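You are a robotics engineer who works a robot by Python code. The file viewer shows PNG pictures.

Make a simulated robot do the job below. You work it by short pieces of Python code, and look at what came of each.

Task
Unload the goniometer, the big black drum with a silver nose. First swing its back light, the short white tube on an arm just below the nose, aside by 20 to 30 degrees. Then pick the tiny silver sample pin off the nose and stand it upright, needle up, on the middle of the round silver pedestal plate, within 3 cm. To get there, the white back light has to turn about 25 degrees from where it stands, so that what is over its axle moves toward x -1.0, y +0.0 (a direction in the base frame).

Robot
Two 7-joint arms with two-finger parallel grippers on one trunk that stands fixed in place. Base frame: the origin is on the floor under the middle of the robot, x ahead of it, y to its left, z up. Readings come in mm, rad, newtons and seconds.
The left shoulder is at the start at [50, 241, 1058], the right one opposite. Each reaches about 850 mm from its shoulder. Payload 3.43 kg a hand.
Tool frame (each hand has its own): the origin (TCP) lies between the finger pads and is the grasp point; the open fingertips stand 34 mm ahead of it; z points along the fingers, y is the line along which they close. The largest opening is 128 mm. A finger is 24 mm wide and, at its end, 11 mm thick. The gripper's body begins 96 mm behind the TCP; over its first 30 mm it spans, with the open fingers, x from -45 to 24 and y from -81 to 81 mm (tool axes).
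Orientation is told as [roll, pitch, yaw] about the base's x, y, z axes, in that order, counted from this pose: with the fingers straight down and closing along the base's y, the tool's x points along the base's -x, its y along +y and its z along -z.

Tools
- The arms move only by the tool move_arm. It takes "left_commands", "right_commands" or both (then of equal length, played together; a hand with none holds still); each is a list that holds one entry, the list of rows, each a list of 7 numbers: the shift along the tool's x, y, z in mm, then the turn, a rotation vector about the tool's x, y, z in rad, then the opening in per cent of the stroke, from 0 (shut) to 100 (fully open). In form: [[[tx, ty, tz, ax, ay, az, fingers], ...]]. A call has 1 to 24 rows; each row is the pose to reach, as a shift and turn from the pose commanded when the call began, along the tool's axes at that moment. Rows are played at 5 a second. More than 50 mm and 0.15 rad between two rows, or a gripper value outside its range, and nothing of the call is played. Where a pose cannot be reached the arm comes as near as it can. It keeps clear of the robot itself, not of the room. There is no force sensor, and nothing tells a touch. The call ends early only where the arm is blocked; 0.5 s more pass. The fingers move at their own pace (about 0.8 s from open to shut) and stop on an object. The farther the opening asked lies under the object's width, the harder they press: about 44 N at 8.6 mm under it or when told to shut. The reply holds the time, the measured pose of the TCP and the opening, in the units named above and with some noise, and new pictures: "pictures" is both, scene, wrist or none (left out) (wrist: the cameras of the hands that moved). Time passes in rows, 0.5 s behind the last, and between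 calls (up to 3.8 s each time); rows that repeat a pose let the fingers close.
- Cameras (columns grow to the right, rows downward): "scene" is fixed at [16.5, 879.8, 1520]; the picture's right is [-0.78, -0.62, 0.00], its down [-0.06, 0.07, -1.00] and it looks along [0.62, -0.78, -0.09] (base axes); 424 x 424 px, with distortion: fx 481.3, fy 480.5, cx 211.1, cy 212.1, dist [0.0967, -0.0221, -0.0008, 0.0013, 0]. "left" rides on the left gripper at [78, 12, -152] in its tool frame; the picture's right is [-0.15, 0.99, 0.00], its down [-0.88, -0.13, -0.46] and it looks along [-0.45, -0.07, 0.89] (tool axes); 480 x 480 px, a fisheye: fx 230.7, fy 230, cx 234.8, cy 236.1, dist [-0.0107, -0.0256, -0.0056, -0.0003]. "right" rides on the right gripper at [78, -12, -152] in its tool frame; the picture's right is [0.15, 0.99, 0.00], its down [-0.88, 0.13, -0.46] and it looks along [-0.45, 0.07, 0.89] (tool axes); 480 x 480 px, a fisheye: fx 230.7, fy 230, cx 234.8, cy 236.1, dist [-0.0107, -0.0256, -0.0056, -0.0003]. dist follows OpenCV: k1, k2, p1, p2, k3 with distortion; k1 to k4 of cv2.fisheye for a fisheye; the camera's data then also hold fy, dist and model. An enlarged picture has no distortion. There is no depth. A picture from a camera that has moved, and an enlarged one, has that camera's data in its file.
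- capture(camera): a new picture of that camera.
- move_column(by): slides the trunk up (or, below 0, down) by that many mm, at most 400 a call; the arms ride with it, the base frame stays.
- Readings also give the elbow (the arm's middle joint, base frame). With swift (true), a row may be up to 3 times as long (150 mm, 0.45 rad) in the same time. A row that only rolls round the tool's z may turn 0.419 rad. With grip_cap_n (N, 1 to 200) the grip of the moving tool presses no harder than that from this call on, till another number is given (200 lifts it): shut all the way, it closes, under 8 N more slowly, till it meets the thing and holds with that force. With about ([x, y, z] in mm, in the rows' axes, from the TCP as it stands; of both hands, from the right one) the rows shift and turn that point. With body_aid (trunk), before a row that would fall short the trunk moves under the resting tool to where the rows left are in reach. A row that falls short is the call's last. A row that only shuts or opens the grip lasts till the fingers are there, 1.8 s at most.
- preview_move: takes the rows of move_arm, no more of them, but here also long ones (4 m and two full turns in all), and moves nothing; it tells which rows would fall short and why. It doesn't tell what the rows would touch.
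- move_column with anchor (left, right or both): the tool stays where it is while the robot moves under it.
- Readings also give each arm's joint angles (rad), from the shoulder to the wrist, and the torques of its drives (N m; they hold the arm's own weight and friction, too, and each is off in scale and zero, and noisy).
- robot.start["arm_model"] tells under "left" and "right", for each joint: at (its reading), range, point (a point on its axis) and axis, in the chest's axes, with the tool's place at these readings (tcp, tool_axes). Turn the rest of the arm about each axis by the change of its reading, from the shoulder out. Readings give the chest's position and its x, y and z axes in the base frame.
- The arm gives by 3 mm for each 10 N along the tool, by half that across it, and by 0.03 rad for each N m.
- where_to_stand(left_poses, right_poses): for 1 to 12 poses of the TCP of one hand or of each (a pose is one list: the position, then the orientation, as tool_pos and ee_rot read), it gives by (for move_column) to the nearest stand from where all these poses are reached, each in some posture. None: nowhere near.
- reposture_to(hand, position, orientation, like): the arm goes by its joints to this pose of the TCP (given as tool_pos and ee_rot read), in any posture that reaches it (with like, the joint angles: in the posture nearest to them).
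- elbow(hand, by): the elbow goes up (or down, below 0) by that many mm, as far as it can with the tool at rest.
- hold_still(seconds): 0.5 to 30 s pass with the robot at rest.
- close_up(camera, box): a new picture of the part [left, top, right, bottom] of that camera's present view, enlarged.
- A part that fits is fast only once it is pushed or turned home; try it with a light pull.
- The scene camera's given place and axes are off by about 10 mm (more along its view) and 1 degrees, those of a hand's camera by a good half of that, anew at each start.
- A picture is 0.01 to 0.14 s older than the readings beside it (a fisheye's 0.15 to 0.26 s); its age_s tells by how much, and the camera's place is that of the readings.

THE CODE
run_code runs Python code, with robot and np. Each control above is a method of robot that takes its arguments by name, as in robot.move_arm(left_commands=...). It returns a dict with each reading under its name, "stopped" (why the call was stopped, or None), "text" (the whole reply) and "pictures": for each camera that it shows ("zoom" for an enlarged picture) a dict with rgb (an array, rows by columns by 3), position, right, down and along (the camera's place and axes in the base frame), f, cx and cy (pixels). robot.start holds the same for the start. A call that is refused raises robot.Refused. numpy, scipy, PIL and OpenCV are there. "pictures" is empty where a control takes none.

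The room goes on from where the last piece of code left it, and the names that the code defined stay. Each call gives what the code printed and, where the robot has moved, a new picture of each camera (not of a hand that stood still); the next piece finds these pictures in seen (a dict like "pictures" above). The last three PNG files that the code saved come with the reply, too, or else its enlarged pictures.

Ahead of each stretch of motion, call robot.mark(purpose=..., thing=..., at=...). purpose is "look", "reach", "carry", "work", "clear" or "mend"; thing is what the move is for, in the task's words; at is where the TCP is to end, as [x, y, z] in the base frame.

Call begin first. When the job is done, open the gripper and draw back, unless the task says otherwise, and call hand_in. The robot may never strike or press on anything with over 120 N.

Request:
begin()

```text
The code runs in /workdir/runs/start0.
clock: 0.0
left_tool_pos: [406.3, 241.5, 1243.6]
left_ee_rot: [-0.001, 0.001, 0.0]
left_width: 127.9
left_joint angles: [2.829, 0.326, -2.477, 1.021, -0.494, 2.011, -2.768]
left_joint torques: [8.49, -1.39, 1.74, -4.1, 0.03, 0.04, 0.05]
left_elbow: [154.5, 328.6, 1336.0]
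right_tool_pos: [405.6, -241.0, 1063.3]
right_ee_rot: [0.0, 0.0, -0.003]
right_width: 128.0
right_joint angles: [2.054, 0.834, -1.419, 1.712, -1.141, 2.011, -2.138]
right_joint torques: [8.25, -2.26, 3.53, -2.4, 0.25, -0.1, 0.02]
right_elbow: [247.0, -456.5, 1164.0]
trunk travel left (down, up): [-229.0, 172.0]
chest position: [-0.1, 1.0, 1058.1]
chest axes: [[1.0, 0.0, 0.0], [0.0, 1.0, 0.0], [0.0, 0.0, 1.0]]
at 0 s; pictures: scene, right, left
```

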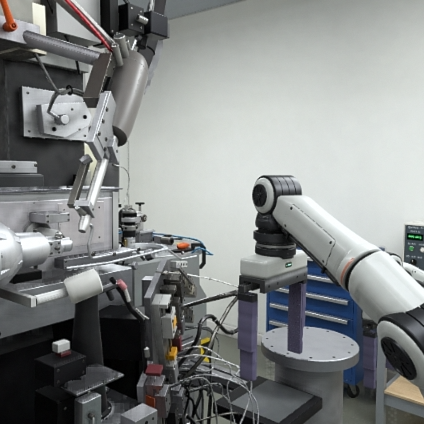

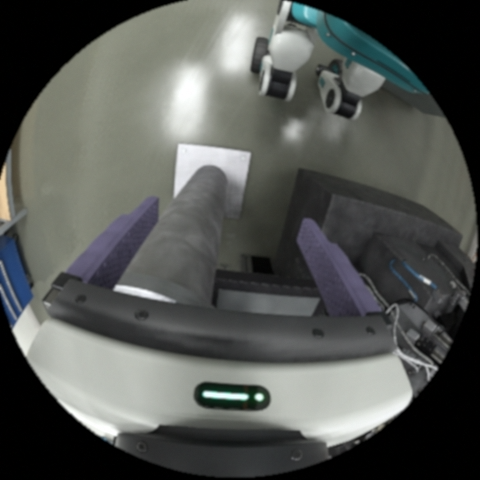

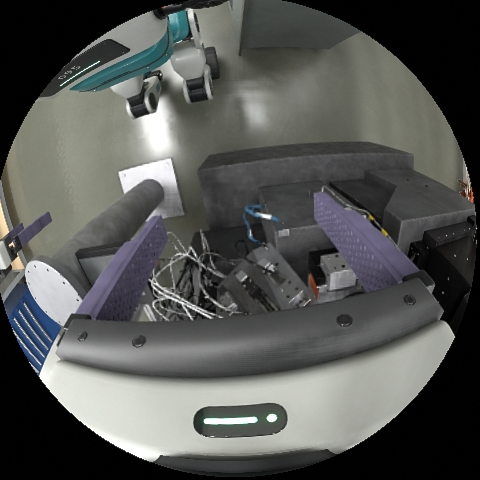

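```python
import numpy as np, json
from PIL import Image
s=robot.start
print({k:v for k,v in s.items() if k not in('pictures','text')})
for k,p in s['pictures'].items():
    print(k,{a:b for a,b in p.items() if a!='rgb'})
def save(im,n,sc=1):
    I=Image.fromarray(im.astype(np.uint8))
    if sc!=1: I=I.resize((int(I.width*sc),int(I.height*sc)),Image.LANCZOS)
    I.save(n)
r=robot.close_up(camera='scene',box=[0,190,150,340]); z1=r['pictures']['zoom']; print({a:b for a,b in z1.items() if a!='rgb'}, z1['rgb'].shape)
r=robot.close_up(camera='scene',box=[30,210,100,280]); z2=r['pictures']['zoom']; print({a:b for a,b in z2.items() if a!='rgb'})
save(s['pictures']['scene']['rgb'],'a.png',2.4)
save(z1['rgb'],'b.png',2);save(z2['rgb'],'c.png',2)
```

```text
{'stopped': None, 'clock': 0.0, 'left_tool_pos': [406.3, 241.5, 1243.6], 'left_ee_rot': [-0.001, 0.001, 0.0], 'left_width': 127.9, 'left_joint angles': [2.829, 0.326, -2.477, 1.021, -0.494, 2.011, -2.768], 'left_joint torques': [8.49, -1.39, 1.74, -4.1, 0.03, 0.04, 0.05], 'left_elbow': [154.5, 328.6, 1336.0], 'right_tool_pos': [405.6, -241.0, 1063.3], 'right_ee_rot': [0.0, 0.0, -0.003], 'right_width': 128.0, 'right_joint angles': [2.054, 0.834, -1.419, 1.712, -1.141, 2.011, -2.138], 'right_joint torques': [8.25, -2.26, 3.53, -2.4, 0.25, -0.1, 0.02], 'right_elbow': [247.0, -456.5, 1164.0], 'trunk travel left (down, up)': [-229.0, 172.0], 'chest position': [-0.1, 1.0, 1058.1], 'chest axes': [[1.0, 0.0, 0.0], [0.0, 1.0, 0.0], [0.0, 0.0, 1.0]], 'arm_model': {'left': {'at': [2.82918, 0.3262, -2.47662, 1.02049, -0.4948, 2.00992, -2.76739], 'range': [[-1.15192, 2.96706], [-0.40143, 2.56563], [-2.56563, 2.56563], [0.03491, 2.51327], [-2.86234, 2.86234], [-2.00713, 2.00713], [-3.00197, 3.00197]], 'point': [[50.0, 176.8, 0.0], [50.0, 241.2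, 0.0], [77.1, 271.0, 83.8], [156.4, 328.8, 278.4], [233.8, 308.6, 335.2], [405.6, 241.2, 422.0], [405.7, 241.2, 367.0]], 'axis': [[0.0, -1.0, 0.0], [-0.9516, 0.0, 0.3073], [-0.2911, -0.3205, -0.9014], [0.5097, 0.7454, -0.4296], [-0.8423, 0.3307, -0.4256], [0.3654, 0.9308, 0.0], [-0.0005, 0.0001, 1.0]], 'slides': [False, False, False, False, False, False, False], 'tcp': [405.7, 241.1, 186.0], 'tool_axes': [[-1.0, -0.0002, -0.0005], [-0.0002, 1.0, -0.0001], [0.0005, -0.0001, -1.0]]}, 'right': {'at': [2.05478, 0.83357, -1.41878, 1.71217, -1.14145, 2.00992, -2.13873], 'range': [[-1.15192, 2.96706], [-0.40143, 2.56563], [-2.56563, 2.56563], [0.03491, 2.51327], [-2.86234, 2.86234], [-2.00713, 2.00713], [-3.00197, 3.00197]], 'point': [[50.0, -176.7, 0.0], [50.0, -241.1, 0.0], [105.3, -310.0, 29.1], [246.0, -457.4, 106.4], [306.2, -397.0, 154.8], [405.7, -241.5, 241.7], [405.7, -241.4, 186.7]], 'axis': [[0.0, -1.0, 0.0], [0.4652, 0.0, -0.8852], [0.5951, -0.7403, 0.3128], [-0.5591, -0.1018, 0.8228], [0.4877, 0.7622, 0.4256], [-0.8424, 0.5388, 0.0002], [0.0001, 0.0006, -1.0]], 'slides': [False, False, False, False, False, False, False], 'tcp': [405.8, -241.3, 5.7], 'tool_axes': [[-1.0, 0.0011, -0.0001], [0.0011, 1.0, 0.0006], [0.0001, 0.0006, -1.0]]}}}
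scene {'position': array([  16.5,  879.8, 1520. ]), 'right': array([-0.7825, -0.6226,  0.    ]), 'down': array([-0.0559,  0.0703, -0.996 ]), 'along': array([ 0.6201, -0.7793, -0.0898]), 'f': 481.3, 'cx': 211.1, 'cy': 212.1, 'fy': 480.5, 'dist': array([ 0.0967, -0.0221, -0.0008,  0.0013,  0.    ]), 'model': 'radial', 'age_s': 0.09}
right {'position': array([ 327.5, -252.2, 1215.3]), 'right': array([-0.1474,  0.9891,  0.0011]), 'down': array([0.8802, 0.1306, 0.4562]), 'along': array([ 0.4511,  0.0682, -0.8898]), 'f': 230.7, 'cx': 234.8, 'cy': 236.1, 'fy': 230.0, 'dist': array([-0.0107, -0.0256, -0.0056, -0.0003]), 'model': 'fisheye', 'age_s': 0.215}
left {'position': array([ 327.4,  250.7, 1396.7]), 'right': array([ 1.446e-01,  9.894e-01, -1.000e-04]), 'down': array([ 0.8807, -0.1287,  0.4558]), 'along': array([ 0.4509, -0.066 , -0.8901]), 'f': 230.7, 'cx': 234.8, 'cy': 236.1, 'fy': 230.0, 'dist': array([-0.0107, -0.0256, -0.0056, -0.0003]), 'model': 'fisheye', 'age_s': 0.247}
{'position': array([  16.5,  879.8, 1520. ]), 'right': array([-0.7825, -0.6226,  0.    ]), 'down': array([-0.0559,  0.0703, -0.996 ]), 'along': array([ 0.6201, -0.7793, -0.0898]), 'f': 1367.4, 'cx': 593.3, 'cy': 62.5, 'age_s': 0.09} (424, 424, 3)
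{'position': array([  16.5,  879.8, 1520. ]), 'right': array([-0.7825, -0.6226,  0.    ]), 'down': array([-0.0559,  0.0703, -0.996 ]), 'along': array([ 0.6201, -0.7793, -0.0898]), 'f': 2928.6, 'cx': 1092.6, 'cy': 12.5, 'age_s': 0.09}
at 0 s; pictures: a.png, b.png, c.png
```

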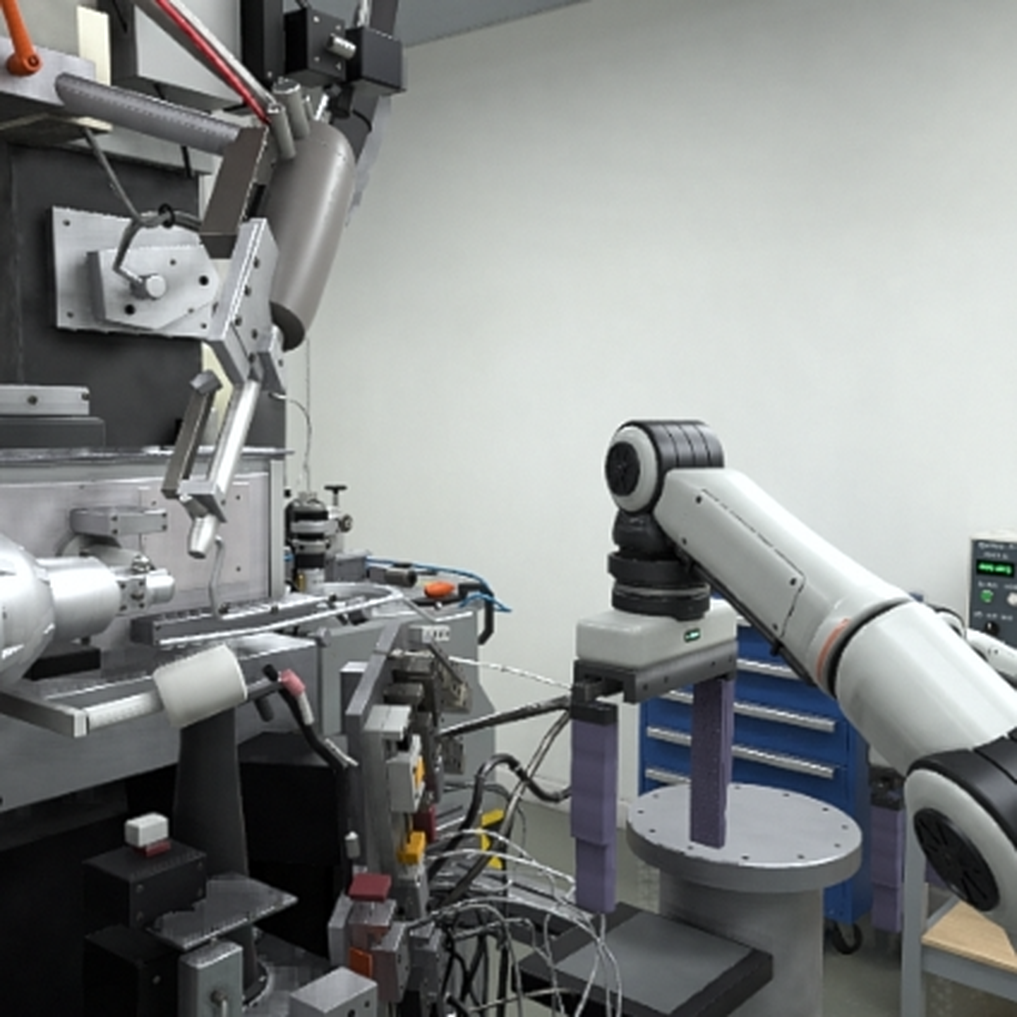

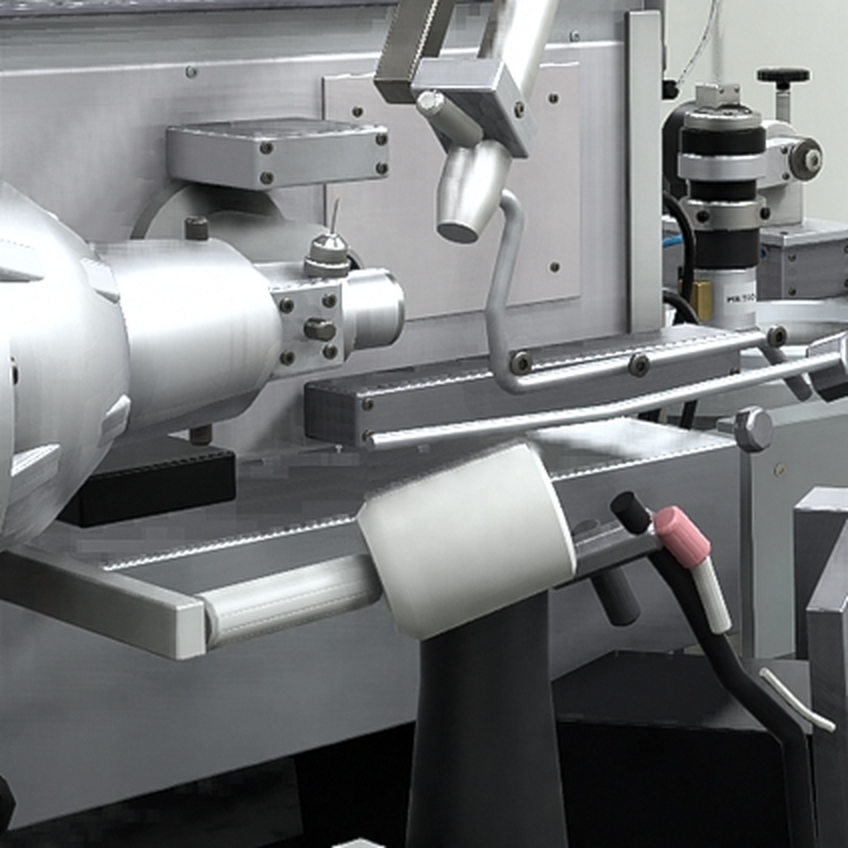

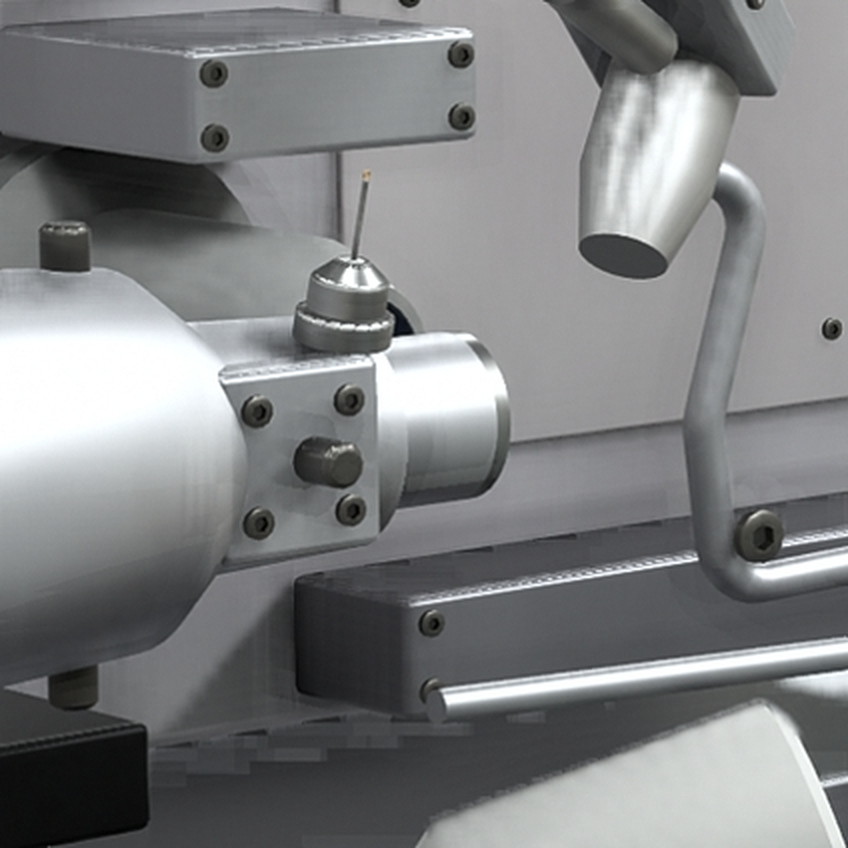

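```python
def cu(cam,box,n=None,sc=2):
    r=robot.close_up(camera=cam,box=box); z=r['pictures']['zoom']
    if n: save(z['rgb'],n,sc*424/z['rgb'].shape[1])
    return z
z3=cu('scene',[0,255,150,405],'a.png',2.3)
z4=cu('scene',[245,290,375,420],'b.png',2.3)
z5=cu('scene',[0,20,220,240],'c.png',2.3)
```

```text
at 0 s; pictures: a.png, b.png, c.png
```

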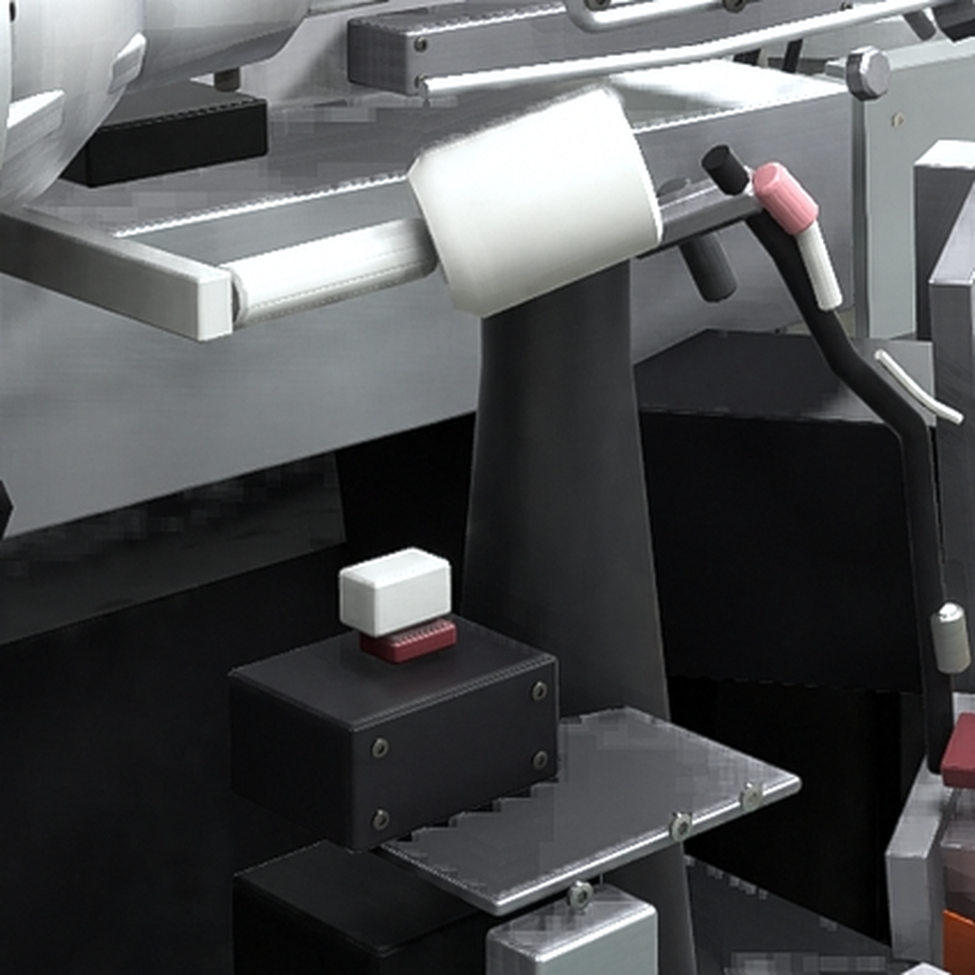

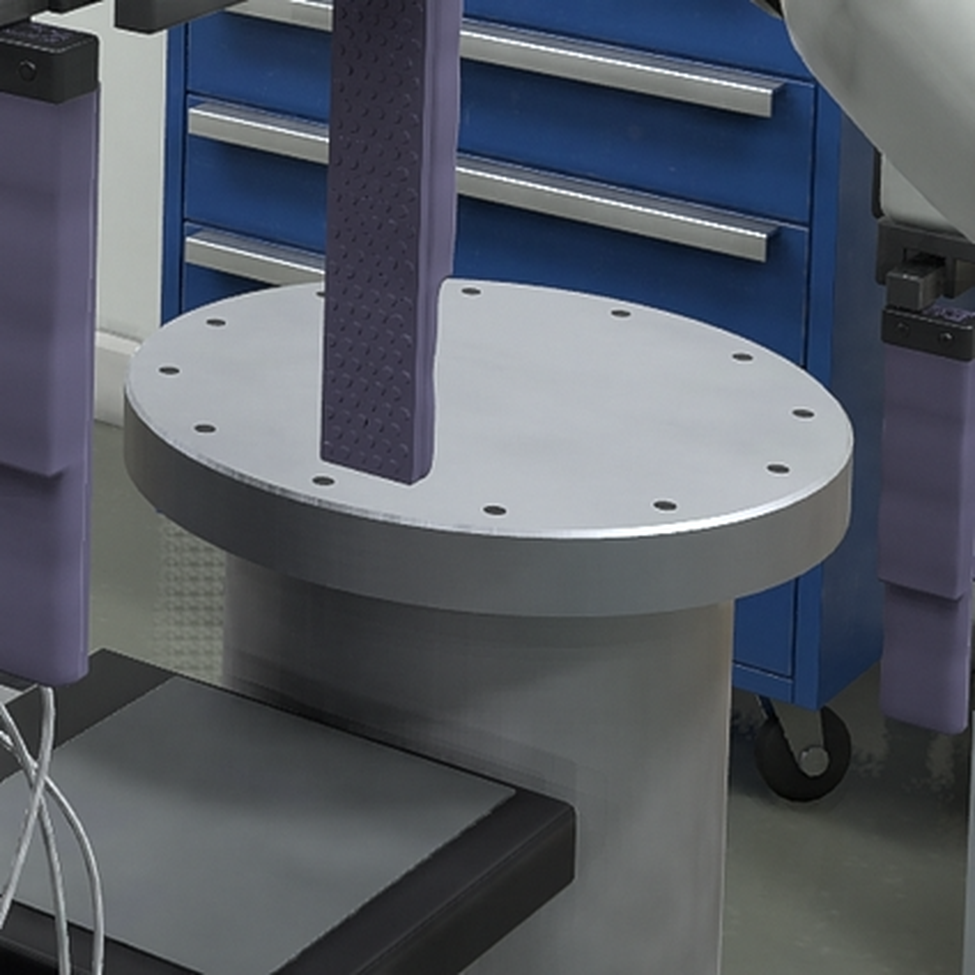

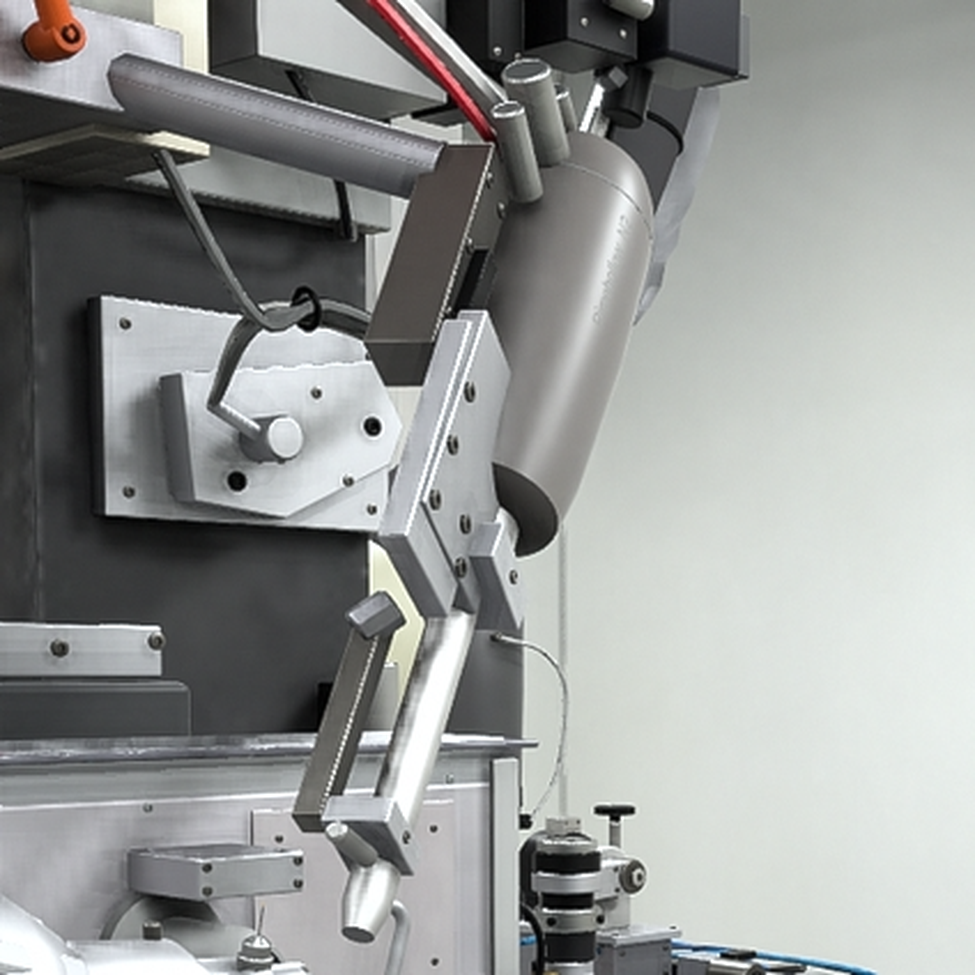

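```python
save(s['pictures']['left']['rgb'],'a.png',2.1)
save(s['pictures']['right']['rgb'],'b.png',2.1)
z6=cu('left',[330,150,480,350],'c.png',2.3)
```

```text
at 0 s; pictures: a.png, b.png, c.png
```

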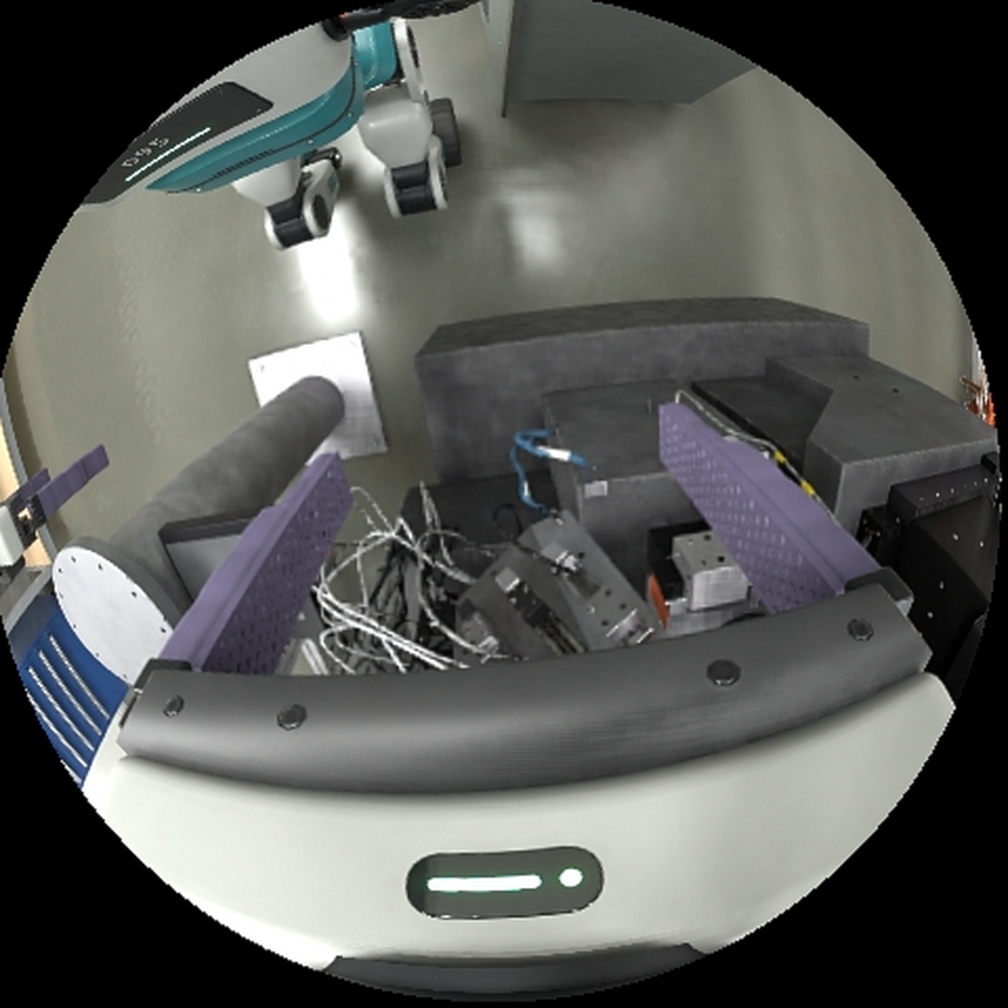

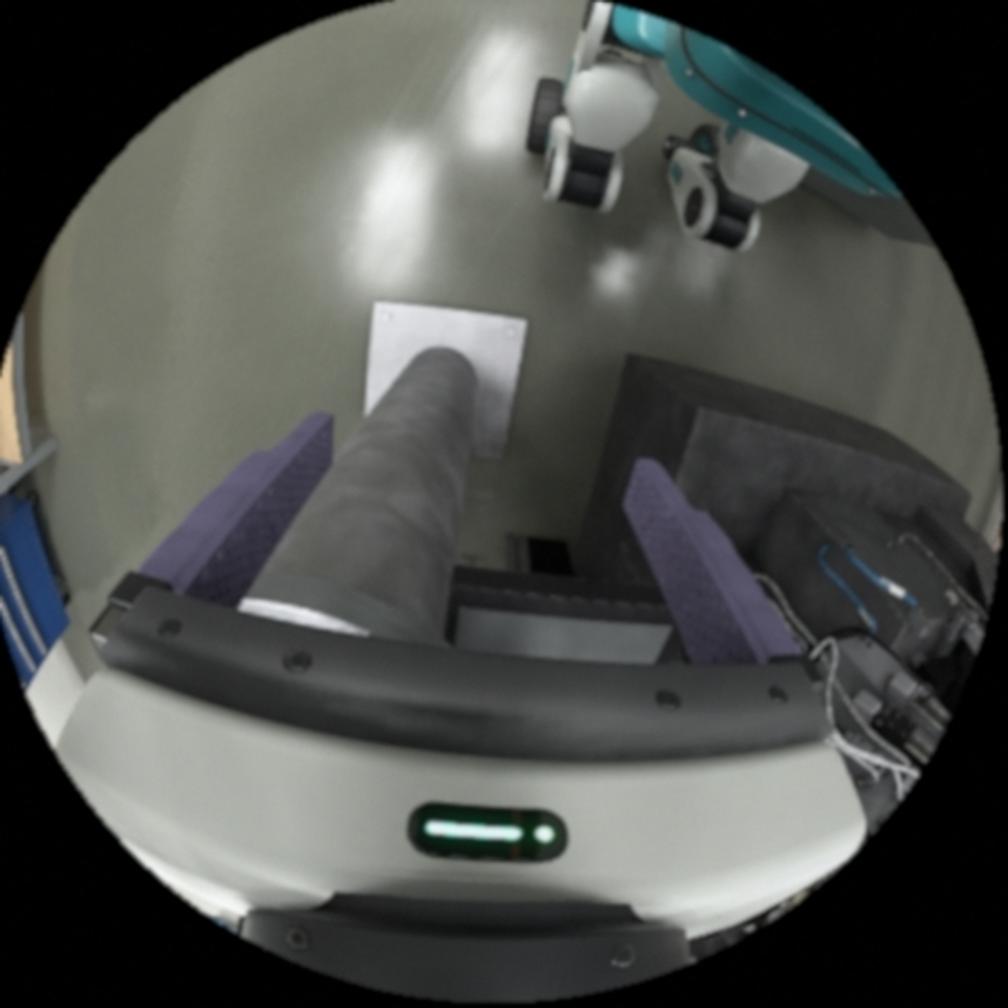

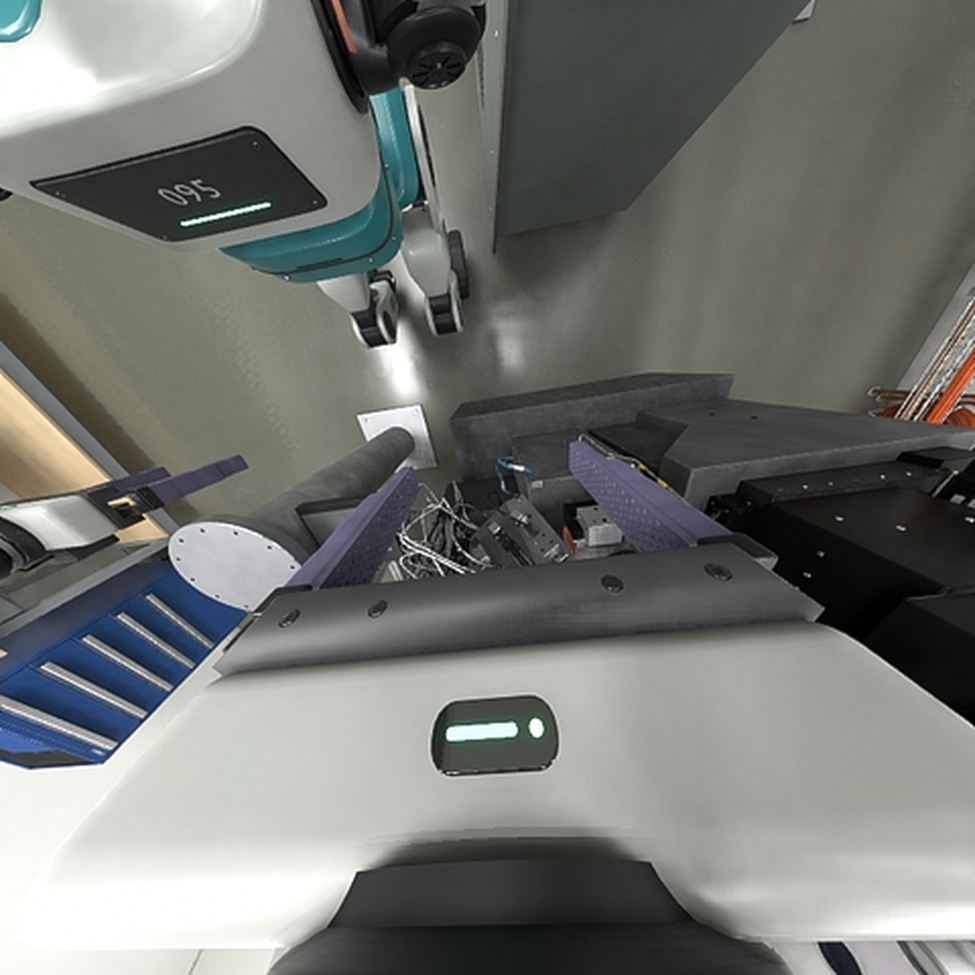

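```python
import cv2
def ray(p,u,v):
    m=p.get('model')
    if m=='fisheye':
        K=np.array([[p['f'],0,p['cx']],[0,p['fy'],p['cy']],[0,0,1]])
        xd=(u-p['cx'])/p['f']; yd=(v-p['cy'])/p['fy']; td=np.hypot(xd,yd); t=td; k=p['dist']
        for _ in range(30):
            g=t*(1+k[0]*t**2+k[1]*t**4+k[2]*t**6+k[3]*t**8)-td
            dg=1+3*k[0]*t**2+5*k[1]*t**4+7*k[2]*t**6+9*k[3]*t**8
            t-=g/dg
        d=np.array([np.sin(t)*xd/td,np.sin(t)*yd/td,np.cos(t)])
    elif m=='radial':
        K=np.array([[p['f'],0,p['cx']],[0,p['fy'],p['cy']],[0,0,1]])
        x=cv2.undistortPoints(np.array([[[u,v]]],float),K,np.array(p['dist']))[0,0]
        d=np.array([x[0],x[1],1])
    else:
        d=np.array([(u-p['cx'])/p['f'],(v-p['cy'])/p.get('fy',p['f']),1])
    w=d[0]*np.array(p['right'])+d[1]*np.array(p['down'])+d[2]*np.array(p['along'])
    return np.array(p['position'],float),w/np.linalg.norm(w)
def proj(p,X):
    X=np.array(X,float)-p['position']
    c=np.array([X@p['right'],X@p['down'],X@p['along']]); m=p.get('model')
    if m=='fisheye':
        r=np.hypot(c[0],c[1]); t=np.arctan2(r,c[2]); k=p['dist']
        td=t*(1+k[0]*t**2+k[1]*t**4+k[2]*t**6+k[3]*t**8)
        return np.array([p['cx']+p['f']*td*c[0]/r,p['cy']+p['fy']*td*c[1]/r])
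    if m=='radial':
        K=np.array([[p['f'],0,p['cx']],[0,p['fy'],p['cy']],[0,0,1]])
        return cv2.projectPoints(c[None],np.zeros(3),np.zeros(3),K,np.array(p['dist']))[0][0,0]
    return np.array([p['cx']+p['f']*c[0]/c[2],p['cy']+p.get('fy',p['f'])*c[1]/c[2]])
def tri(rays):
    A=np.zeros((3,3));b=np.zeros(3)
    for o,d in rays:
        M=np.eye(3)-np.outer(d,d);A+=M;b+=M@o
    X=np.linalg.solve(A,b)
    return X,[round(float(np.linalg.norm(np.cross(X-o,d))),1) for o,d in rays]
def hit(r,ax,val):
    o,d=r; return o+d*(val-o[ax])/d[ax]
np.set_printoptions(precision=2,suppress=True,linewidth=150)
z7=cu('left',[20,250,100,330],'a.png',2.3); print({a:b for a,b in z7.items() if a!='rgb'},z7['rgb'].shape)
print({a:b for a,b in z6.items() if a!='rgb'},z6['rgb'].shape)
print({a:b for a,b in z4.items() if a!='rgb'},z4['rgb'].shape)
```

```text
{'position': array([ 327.4,  250.7, 1396.7]), 'right': array([ 0.14,  0.99, -0.  ]), 'down': array([ 0.88, -0.13,  0.46]), 'along': array([ 0.45, -0.07, -0.89]), 'f': 464.4, 'cx': 790.0, 'cy': 50.5, 'age_s': 0.247} (480, 480, 3)
{'position': array([ 327.4,  250.7, 1396.7]), 'right': array([ 0.14,  0.99, -0.  ]), 'down': array([ 0.88, -0.13,  0.46]), 'along': array([ 0.45, -0.07, -0.89]), 'f': 111.9, 'cx': 239.8, 'cy': 239.8, 'age_s': 0.247} (480, 480, 3)
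{'position': array([  16.5,  879.8, 1520. ]), 'right': array([-0.78, -0.62,  0.  ]), 'down': array([-0.06,  0.07, -1.  ]), 'along': array([ 0.62, -0.78, -0.09]), 'f': 1588.6, 'cx': -109.7, 'cy': -253.4, 'age_s': 0.09} (424, 424, 3)
at 0 s; pictures: a.png
```

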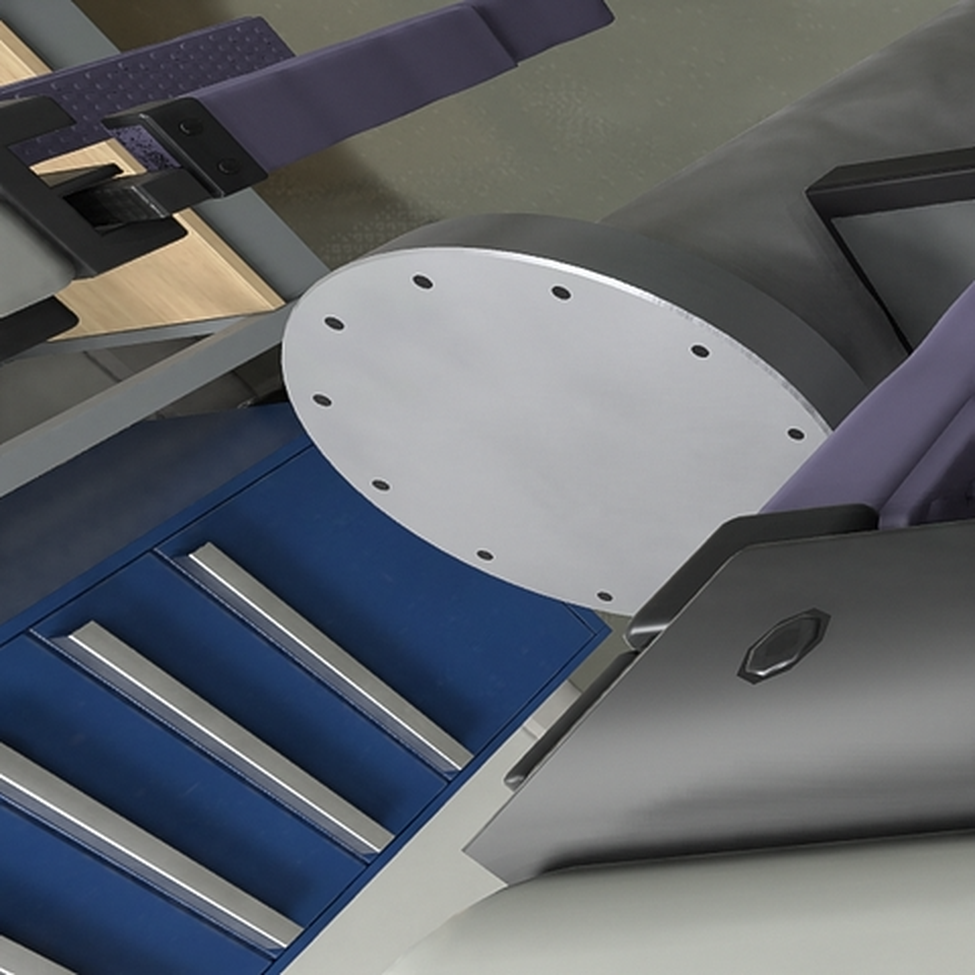

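```python
def R(z,u,v,disp):  # pixel in displayed picture of width disp
    k=z['rgb'].shape[1]/disp
    return ray(z,(u+0.5)*k-0.5,(v+0.5)*k-0.5)
hs=[(471,291),(621,313),(742,357),(802,413),(778,468),(665,505),(494,510),(323,481),(205,428),(169,370),(216,322)]
hl=[(796,434),(700,351),(561,292),(423,282),(334,323),(322,400),(381,485),(485,555),(604,596)]
def circ(P):
    A=np.c_[2*P[:,0],2*P[:,1],np.ones(len(P))];b=(P[:,:2]**2).sum(1)
    c=np.linalg.lstsq(A,b,rcond=None)[0]; r=np.sqrt(c[2]+c[0]**2+c[1]**2)
    return c[:2],r,np.std(np.linalg.norm(P[:,:2]-c[:2],axis=1))
for h in range(980,1120,15):
    a=circ(np.array([hit(R(z4,u,v,975),2,h) for u,v in hs]))
    b=circ(np.array([hit(R(z7,u,v,975),2,h) for u,v in hl]))
    print(h,a,b)
```

```text
980 (array([ 697.87, -465.98]), np.float64(128.89553714248197), np.float64(1.542246538542805)) (array([ 691.87, -437.37]), np.float64(139.27895352812126), np.float64(0.8089955426622557))
995 (array([ 678.95, -428.6 ]), np.float64(125.31510555519452), np.float64(1.4994063569166314)) (array([ 678.75, -412.61]), np.float64(134.26531229240155), np.float64(0.7798740328472341))
1010 (array([ 660.02, -391.21]), np.float64(121.73467396789886), np.float64(1.4565661752904404)) (array([ 665.63, -387.84]), np.float64(129.25167105668015), np.float64(0.7507525230322117))
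1025 (array([ 641.09, -353.83]), np.float64(118.15424238061067), np.float64(1.4137259936641653)) (array([ 652.51, -363.07]), np.float64(124.23802982096007), np.float64(0.7216310132171653))
1040 (array([ 622.17, -316.45]), np.float64(114.57381079331971), np.float64(1.3708858120379437)) (array([ 639.39, -338.3 ]), np.float64(119.22438858523681), np.float64(0.692509503402192))
1055 (array([ 603.24, -279.06]), np.float64(110.99337920602784), np.float64(1.3280456304116746)) (array([ 626.27, -313.53]), np.float64(114.2107473495164), np.float64(0.6633879935871811))
1070 (array([ 584.31, -241.68]), np.float64(107.41294761874028), np.float64(1.2852054487853926)) (array([ 613.15, -288.76]), np.float64(109.19710611379328), np.float64(0.6342664837721794))
1085 (array([ 565.38, -204.3 ]), np.float64(103.83251603145038), np.float64(1.2423652671590328)) (array([ 600.03, -263.99]), np.float64(104.1834648780712), np.float64(0.6051449739572048))
1100 (array([ 546.46, -166.92]), np.float64(100.25208444416519), np.float64(1.1995250855326556)) (array([ 586.91, -239.23]), np.float64(99.16982364234403), np.float64(0.5760234641421824))
1115 (array([ 527.53, -129.53]), np.float64(96.67165285688385), np.float64(1.156684903906119)) (array([ 573.79, -214.46]), np.float64(94.15618240662415), np.float64(0.5469019543272075))
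at 0 s; pictures: none, as the robot has not moved
```

```python
PL=s['pictures']['left'];PR=s['pictures']['right'];PS=s['pictures']['scene']
for uv in [(375,302),(527,320),(503,457)]: print(hit(R(PR,*uv,1008),2,10))
for uv in [(249,361),(360,332),(387,452)]: print(hit(R(PL,*uv,1008),2,10))
z8=cu('right',[100,130,280,310],'a.png',2.3)
for uv in [(245,600),(300,605),(365,630)]:
    r=R(PR,*uv,1008); print([hit(r,2,h) for h in (1010,1050,1090)])
```

```text
[ 444.41 -530.86   10.  ]
[ 443.69 -150.68   10.  ]
[ 816.8  -152.47   10.  ]
[ 443.81 -544.17   10.  ]
[ 440.97 -158.6    10.  ]
[ 826.79 -159.74   10.  ]
[array([ 524.59, -376.37, 1010.  ]), array([ 486.19, -352.18, 1050.  ]), array([ 447.79, -327.99, 1090.  ])]
[array([ 519.47, -338.43, 1010.  ]), array([ 482.07, -321.63, 1050.  ]), array([ 444.67, -304.83, 1090.  ])]
[array([ 530.69, -298.48, 1010.  ]), array([ 491.1 , -289.46, 1050.  ]), array([ 451.51, -280.45, 1090.  ])]
at 0 s; pictures: a.png
```

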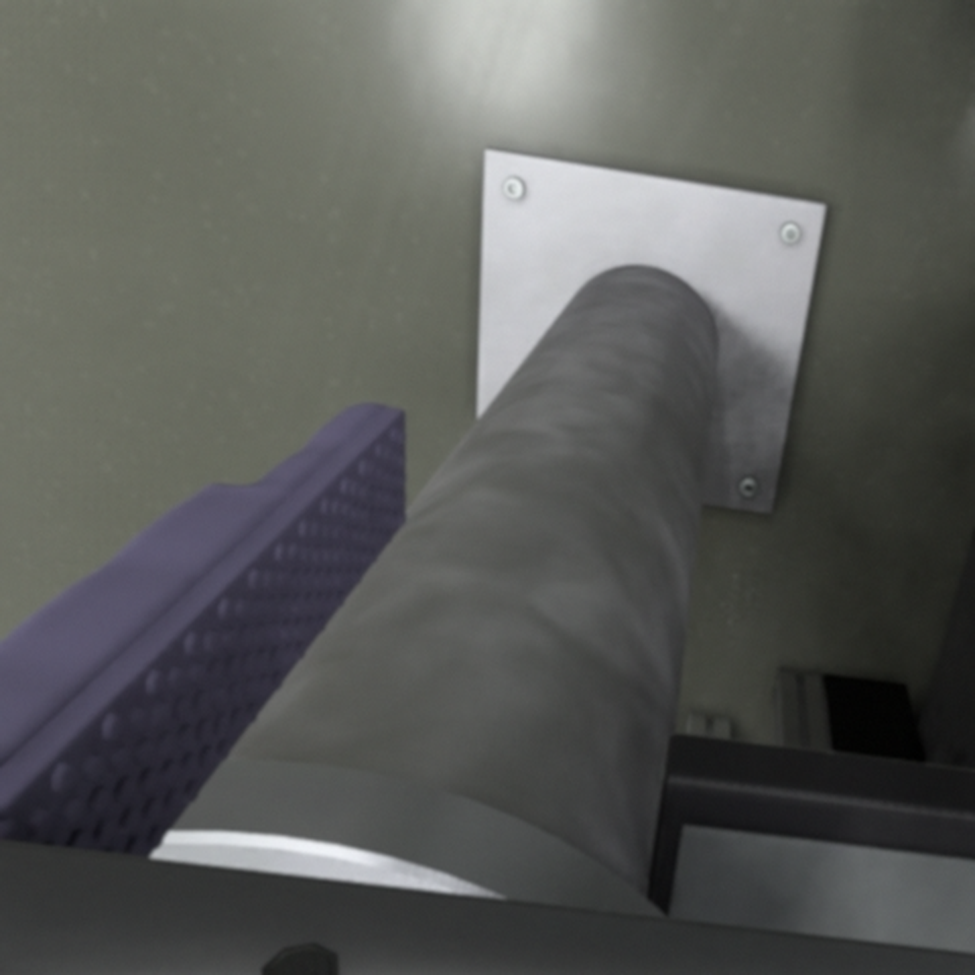

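```python
z9=cu('left',[210,200,370,330],'a.png',2.3)
z10=cu('scene',[100,290,234,424],'b.png',2.3)
z11=cu('scene',[110,200,240,330],'c.png',2.3)
```

```text
at 0 s; pictures: a.png, b.png, c.png
```

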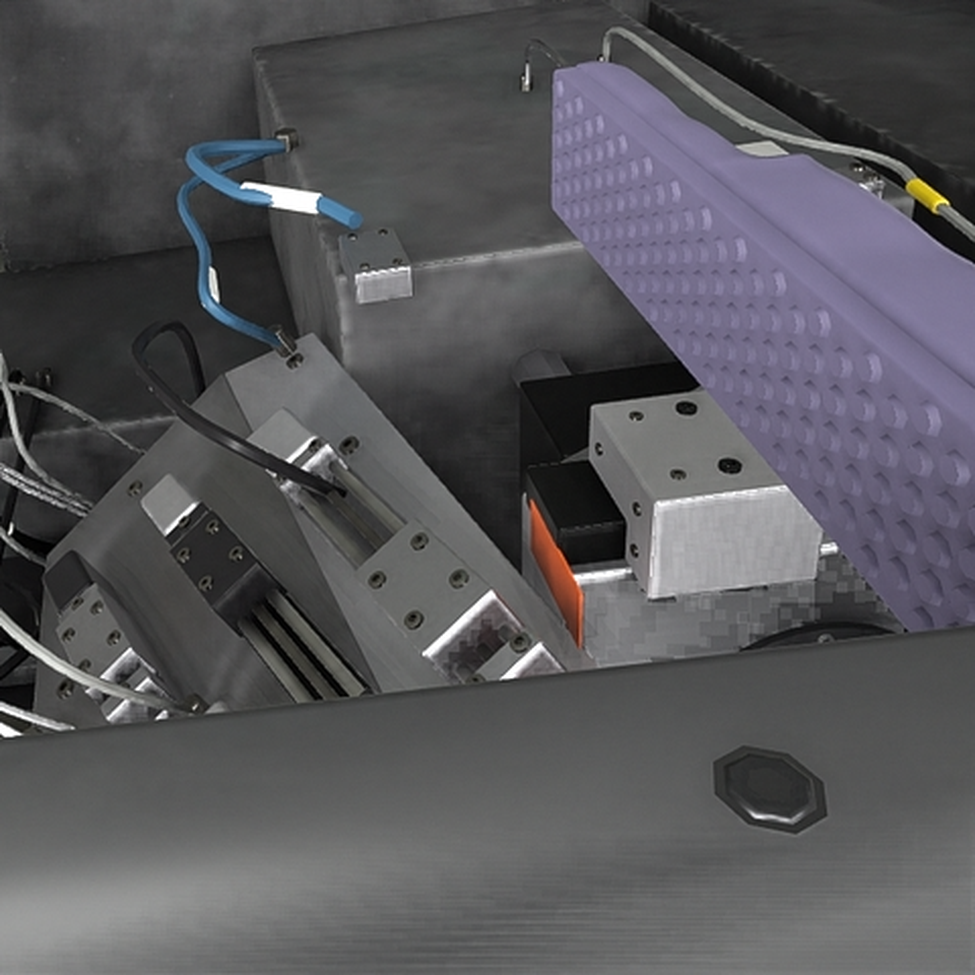

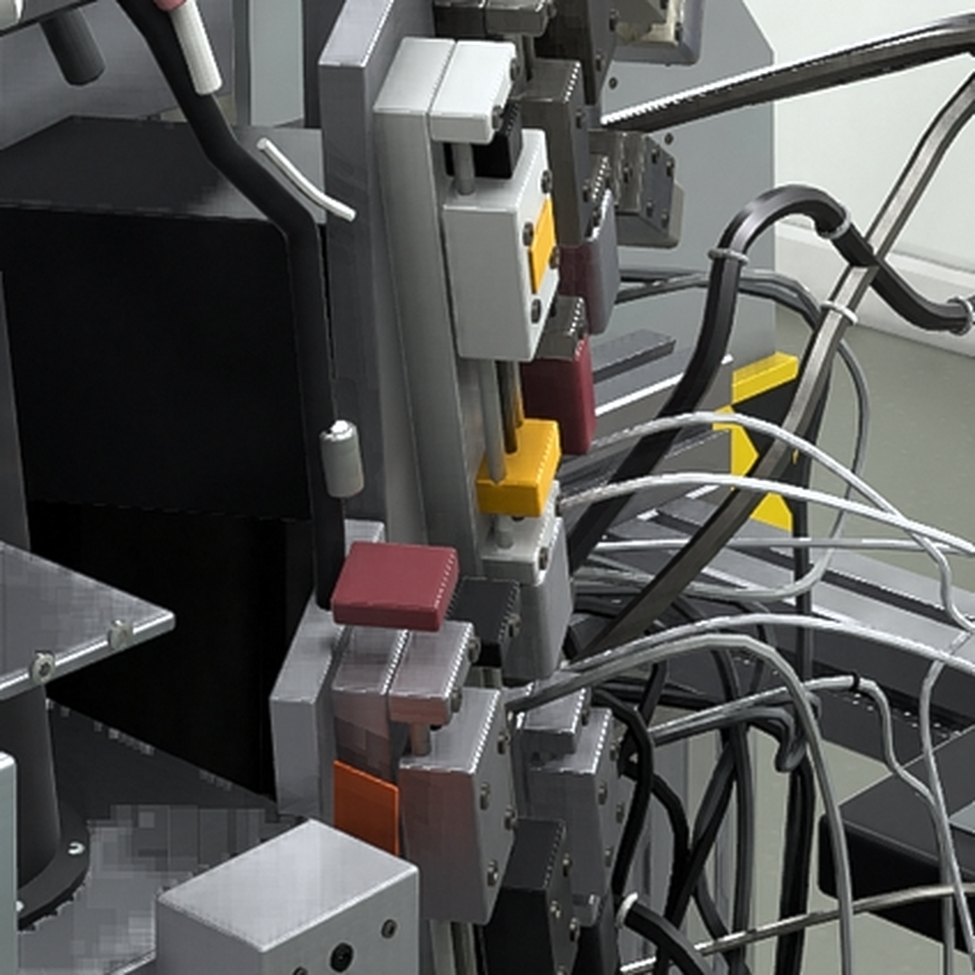

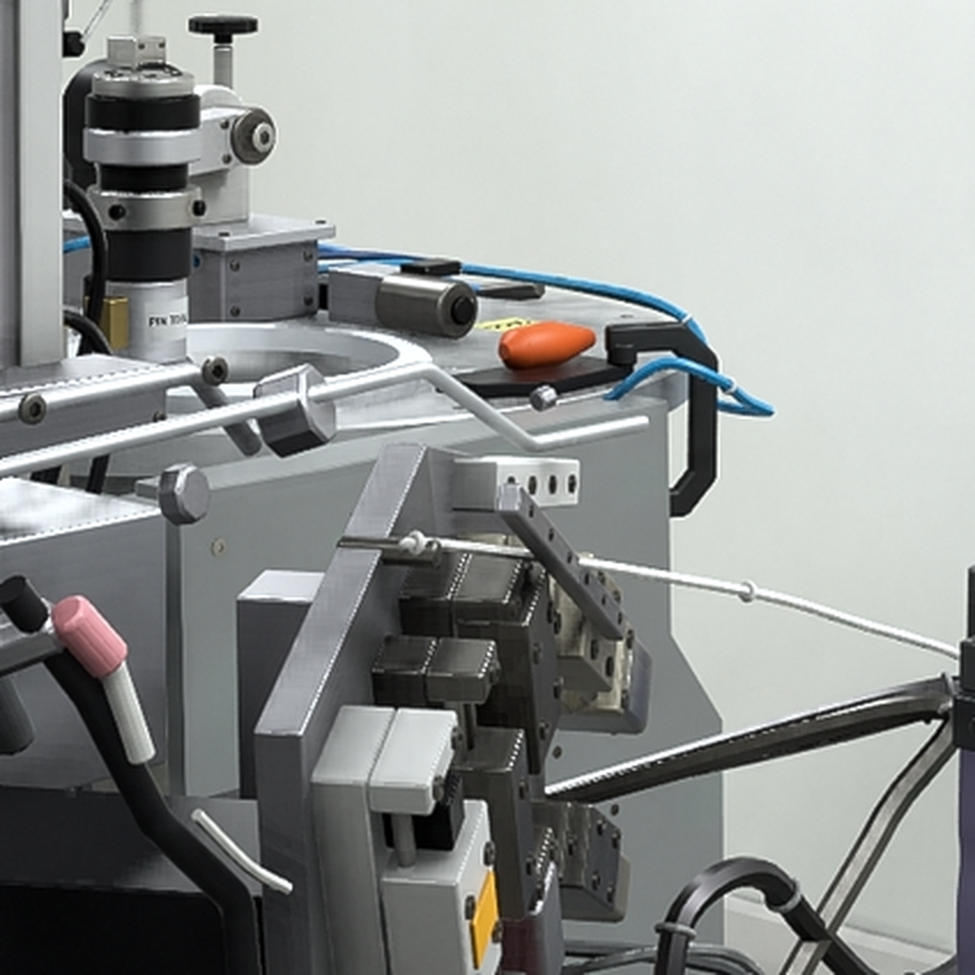

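```python
for a,b in [((730,465),(342,957)),((678,474),(388,928)),((655,502),(417,868)),((650,598),(313,820))]:
    print(tri([R(z9,*a,975),R(z10,*b,975)]))
print('pin',[hit(R(z2,345,325,848),0,x) for x in (500,550,600,650,700)])
print('tube',[hit(R(z1,470,540,848),0,x) for x in (450,500,550,600,650)])
print('plate corner',[hit(R(z3,800,783,975),0,x) for x in (450,500,550,600,650)])
print('column foot',[hit(R(z10,80,850,975),0,x) for x in (450,500,550,600,650)])
```

```text
(array([ 534.58,  385.66, 1135.03]), [0.7, 0.7])
(array([ 535.2 ,  371.58, 1135.39]), [0.6, 0.6])
(array([ 536.22,  361.79, 1144.57]), [0.5, 0.5])
(array([ 568.75,  361.81, 1145.45]), [0.2, 0.2])
pin [array([ 500.  ,  554.88, 1441.17]), array([ 550.  ,  521.28, 1433.02]), array([ 600.  ,  487.68, 1424.87]), array([ 650.  ,  454.08, 1416.71]), array([ 700.  ,  420.48, 1408.56])]
tube [array([ 450.  ,  558.5 , 1392.22]), array([ 500.  ,  521.45, 1377.49]), array([ 550.  ,  484.39, 1362.75]), array([ 600.  ,  447.33, 1348.01]), array([ 650.  ,  410.27, 1333.27])]
plate corner [array([ 450.  ,  503.89, 1272.75]), array([ 500.  ,  460.54, 1244.23]), array([ 550.  ,  417.18, 1215.72]), array([ 600.  ,  373.82, 1187.2 ]), array([ 650.  ,  330.46, 1158.68])]
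column foot [array([ 450.  ,  524.64, 1241.18]), array([ 500.  ,  483.67, 1209.02]), array([ 550.  ,  442.71, 1176.86]), array([ 600.  ,  401.75, 1144.7 ]), array([ 650.  ,  360.78, 1112.54])]
at 0 s; pictures: none, as the robot has not moved
```

```python
from scipy.spatial.transform import Rotation as Ro, Slerp
R0=np.diag([-1.,1,-1])
def e2R(e): return Ro.from_euler('xyz',e).as_matrix()@R0
def R2e(M): return Ro.from_matrix(M@R0.T).as_euler('xyz')
def Rtool(pitch,yaw=0,roll=0):
    t=np.radians(pitch)
    z=np.array([np.cos(t),0,-np.sin(t)]);x=np.array([np.sin(t),0,np.cos(t)]);y=np.cross(z,x)
    return Ro.from_euler('z',yaw,degrees=True).as_matrix()@np.c_[x,y,z]@Ro.from_euler('z',roll,degrees=True).as_matrix()
def pose(p,M): return [float(v) for v in p]+[float(v) for v in R2e(M)]
def rows_from(p0,M0,poses):
    return [[float(v) for v in np.r_[M0.T@(np.array(p)-p0),Ro.from_matrix(M0.T@M).as_rotvec(),g]] for p,M,g in poses]
def show(r,keys=None):
    for k,v in r.items():
        if k in('pictures','text'):continue
        if keys is None or any(q in k for q in keys): print(k,v)
for th in (25,30,35):
    Mp=Rtool(th,-45); Mg=Rtool(th,0)
    r=robot.where_to_stand(left_poses=[pose(np.array([660,450,1418])-28*Mg[:,2],Mg),pose(np.array([632,-342,1047])-28*Mp[:,2],Mp)])
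    print(th,r['text'])
```

```text
25 by: None
30 by: None
35 by: None
at 0 s; pictures: scene
```

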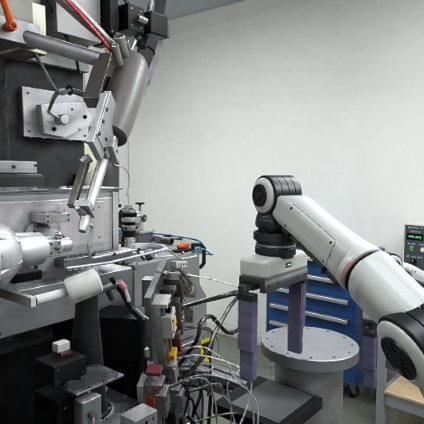

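```python
AM=s['arm_model']
def fk(hand,q,cz=1058.1):
    m=AM[hand]; T=np.eye(4); pts=[]
    for i in range(7):
        a=np.array(m['axis'][i]);a=a/np.linalg.norm(a);p=np.array(m['point'][i])
        pts.append((T@np.r_[p,1])[:3])
        Rm=Ro.from_rotvec(a*(q[i]-m['at'][i])).as_matrix()
        A=np.eye(4);A[:3,:3]=Rm;A[:3,3]=p-Rm@p
        T=T@A
    off=np.array([0,1.0,cz])
    return (T@np.r_[m['tcp'],1])[:3]+off, T[:3,:3]@np.array(m['tool_axes']).T, np.array(pts)+off
from scipy.optimize import least_squares
def ik(hand,p,M,cz,q0,w=0.3):
    rg=np.array(AM[hand]['range']); q0=np.clip(q0,rg[:,0]+1e-3,rg[:,1]-1e-3)
    def f(q):
        P,Mm,_=fk(hand,q,cz)
        return np.r_[P-p,300*Ro.from_matrix(Mm@M.T).as_rotvec(),w*(q-q0)]
    r=least_squares(f,q0,bounds=(rg[:,0],rg[:,1]))
    return r.x,np.linalg.norm(r.fun[:6])
rng=np.random.default_rng(0)
def best(hand,p,M,cz,n=6):
    rg=np.array(AM[hand]['range']); out=[ik(hand,p,M,cz,rng.uniform(rg[:,0],rg[:,1])) for _ in range(n)]
    return min(out,key=lambda t:t[1])
for th in (15,20,25,30):
  for yaw in (-40,-50):
    Mp=Rtool(th,yaw); p=np.array([632,-342,1047])-28*Mp[:,2]
    print(th,yaw,robot.where_to_stand(left_poses=[pose(p,Mp)])['text'],best('left',p,Mp,1160))
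for th in (15,25,35):
    Mg=Rtool(th,0); p=np.array([660,450,1418])-28*Mg[:,2]
    print(th,robot.where_to_stand(left_poses=[pose(p,Mg)])['text'],best('left',p,Mg,1200))
```

```text
15 -40 by: None (array([ 1.45, -0.4 , -1.57,  0.86, -2.83,  0.6 ,  1.24]), np.float64(1.3957135872339923))
15 -50 by: None (array([ 1.19, -0.4 , -1.05,  0.85,  0.45, -0.51, -2.75]), np.float64(0.0031670800137016926))
20 -40 by: None (array([ 1.51, -0.4 , -1.57,  0.85,  0.53, -0.62, -2.05]), np.float64(6.4008047502752055))
20 -50 by: None (array([ 1.31, -0.4 , -1.16,  0.79, -2.51,  0.57,  0.41]), np.float64(0.0038185299897068718))
25 -40 by: None (array([ 1.56, -0.4 , -1.57,  0.83, -2.42,  0.66,  0.96]), np.float64(13.114655307575706))
25 -50 by: None (array([ 1.88, -0.4 , -2.27,  0.8 ,  2.56, -0.1 ,  3.  ]), np.float64(36.29404590322159))
30 -40 by: None (array([ 1.61, -0.4 , -1.57,  0.82, -2.24,  0.7 ,  0.84]), np.float64(21.584893119331422))
30 -50 by: None (array([ 1.61, -0.4 , -1.57,  0.7 , -1.91,  0.57,  0.44]), np.float64(10.76470304535832))
15 by: 100.0 (array([ 2.4 , -0.22,  1.79,  1.35, -1.15, -1.18,  1.87]), np.float64(0.00037866710438324376))
25 by: 100.0 (array([ 2.28,  0.95, -1.53,  1.12, -1.67,  1.18,  0.19]), np.float64(0.0009277777616056491))
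35 by: None (array([ 2.36, -0.02,  1.66,  0.79,  1.63,  1.38, -0.78]), np.float64(0.0009424271061687185))
at 0 s; pictures: scene
```

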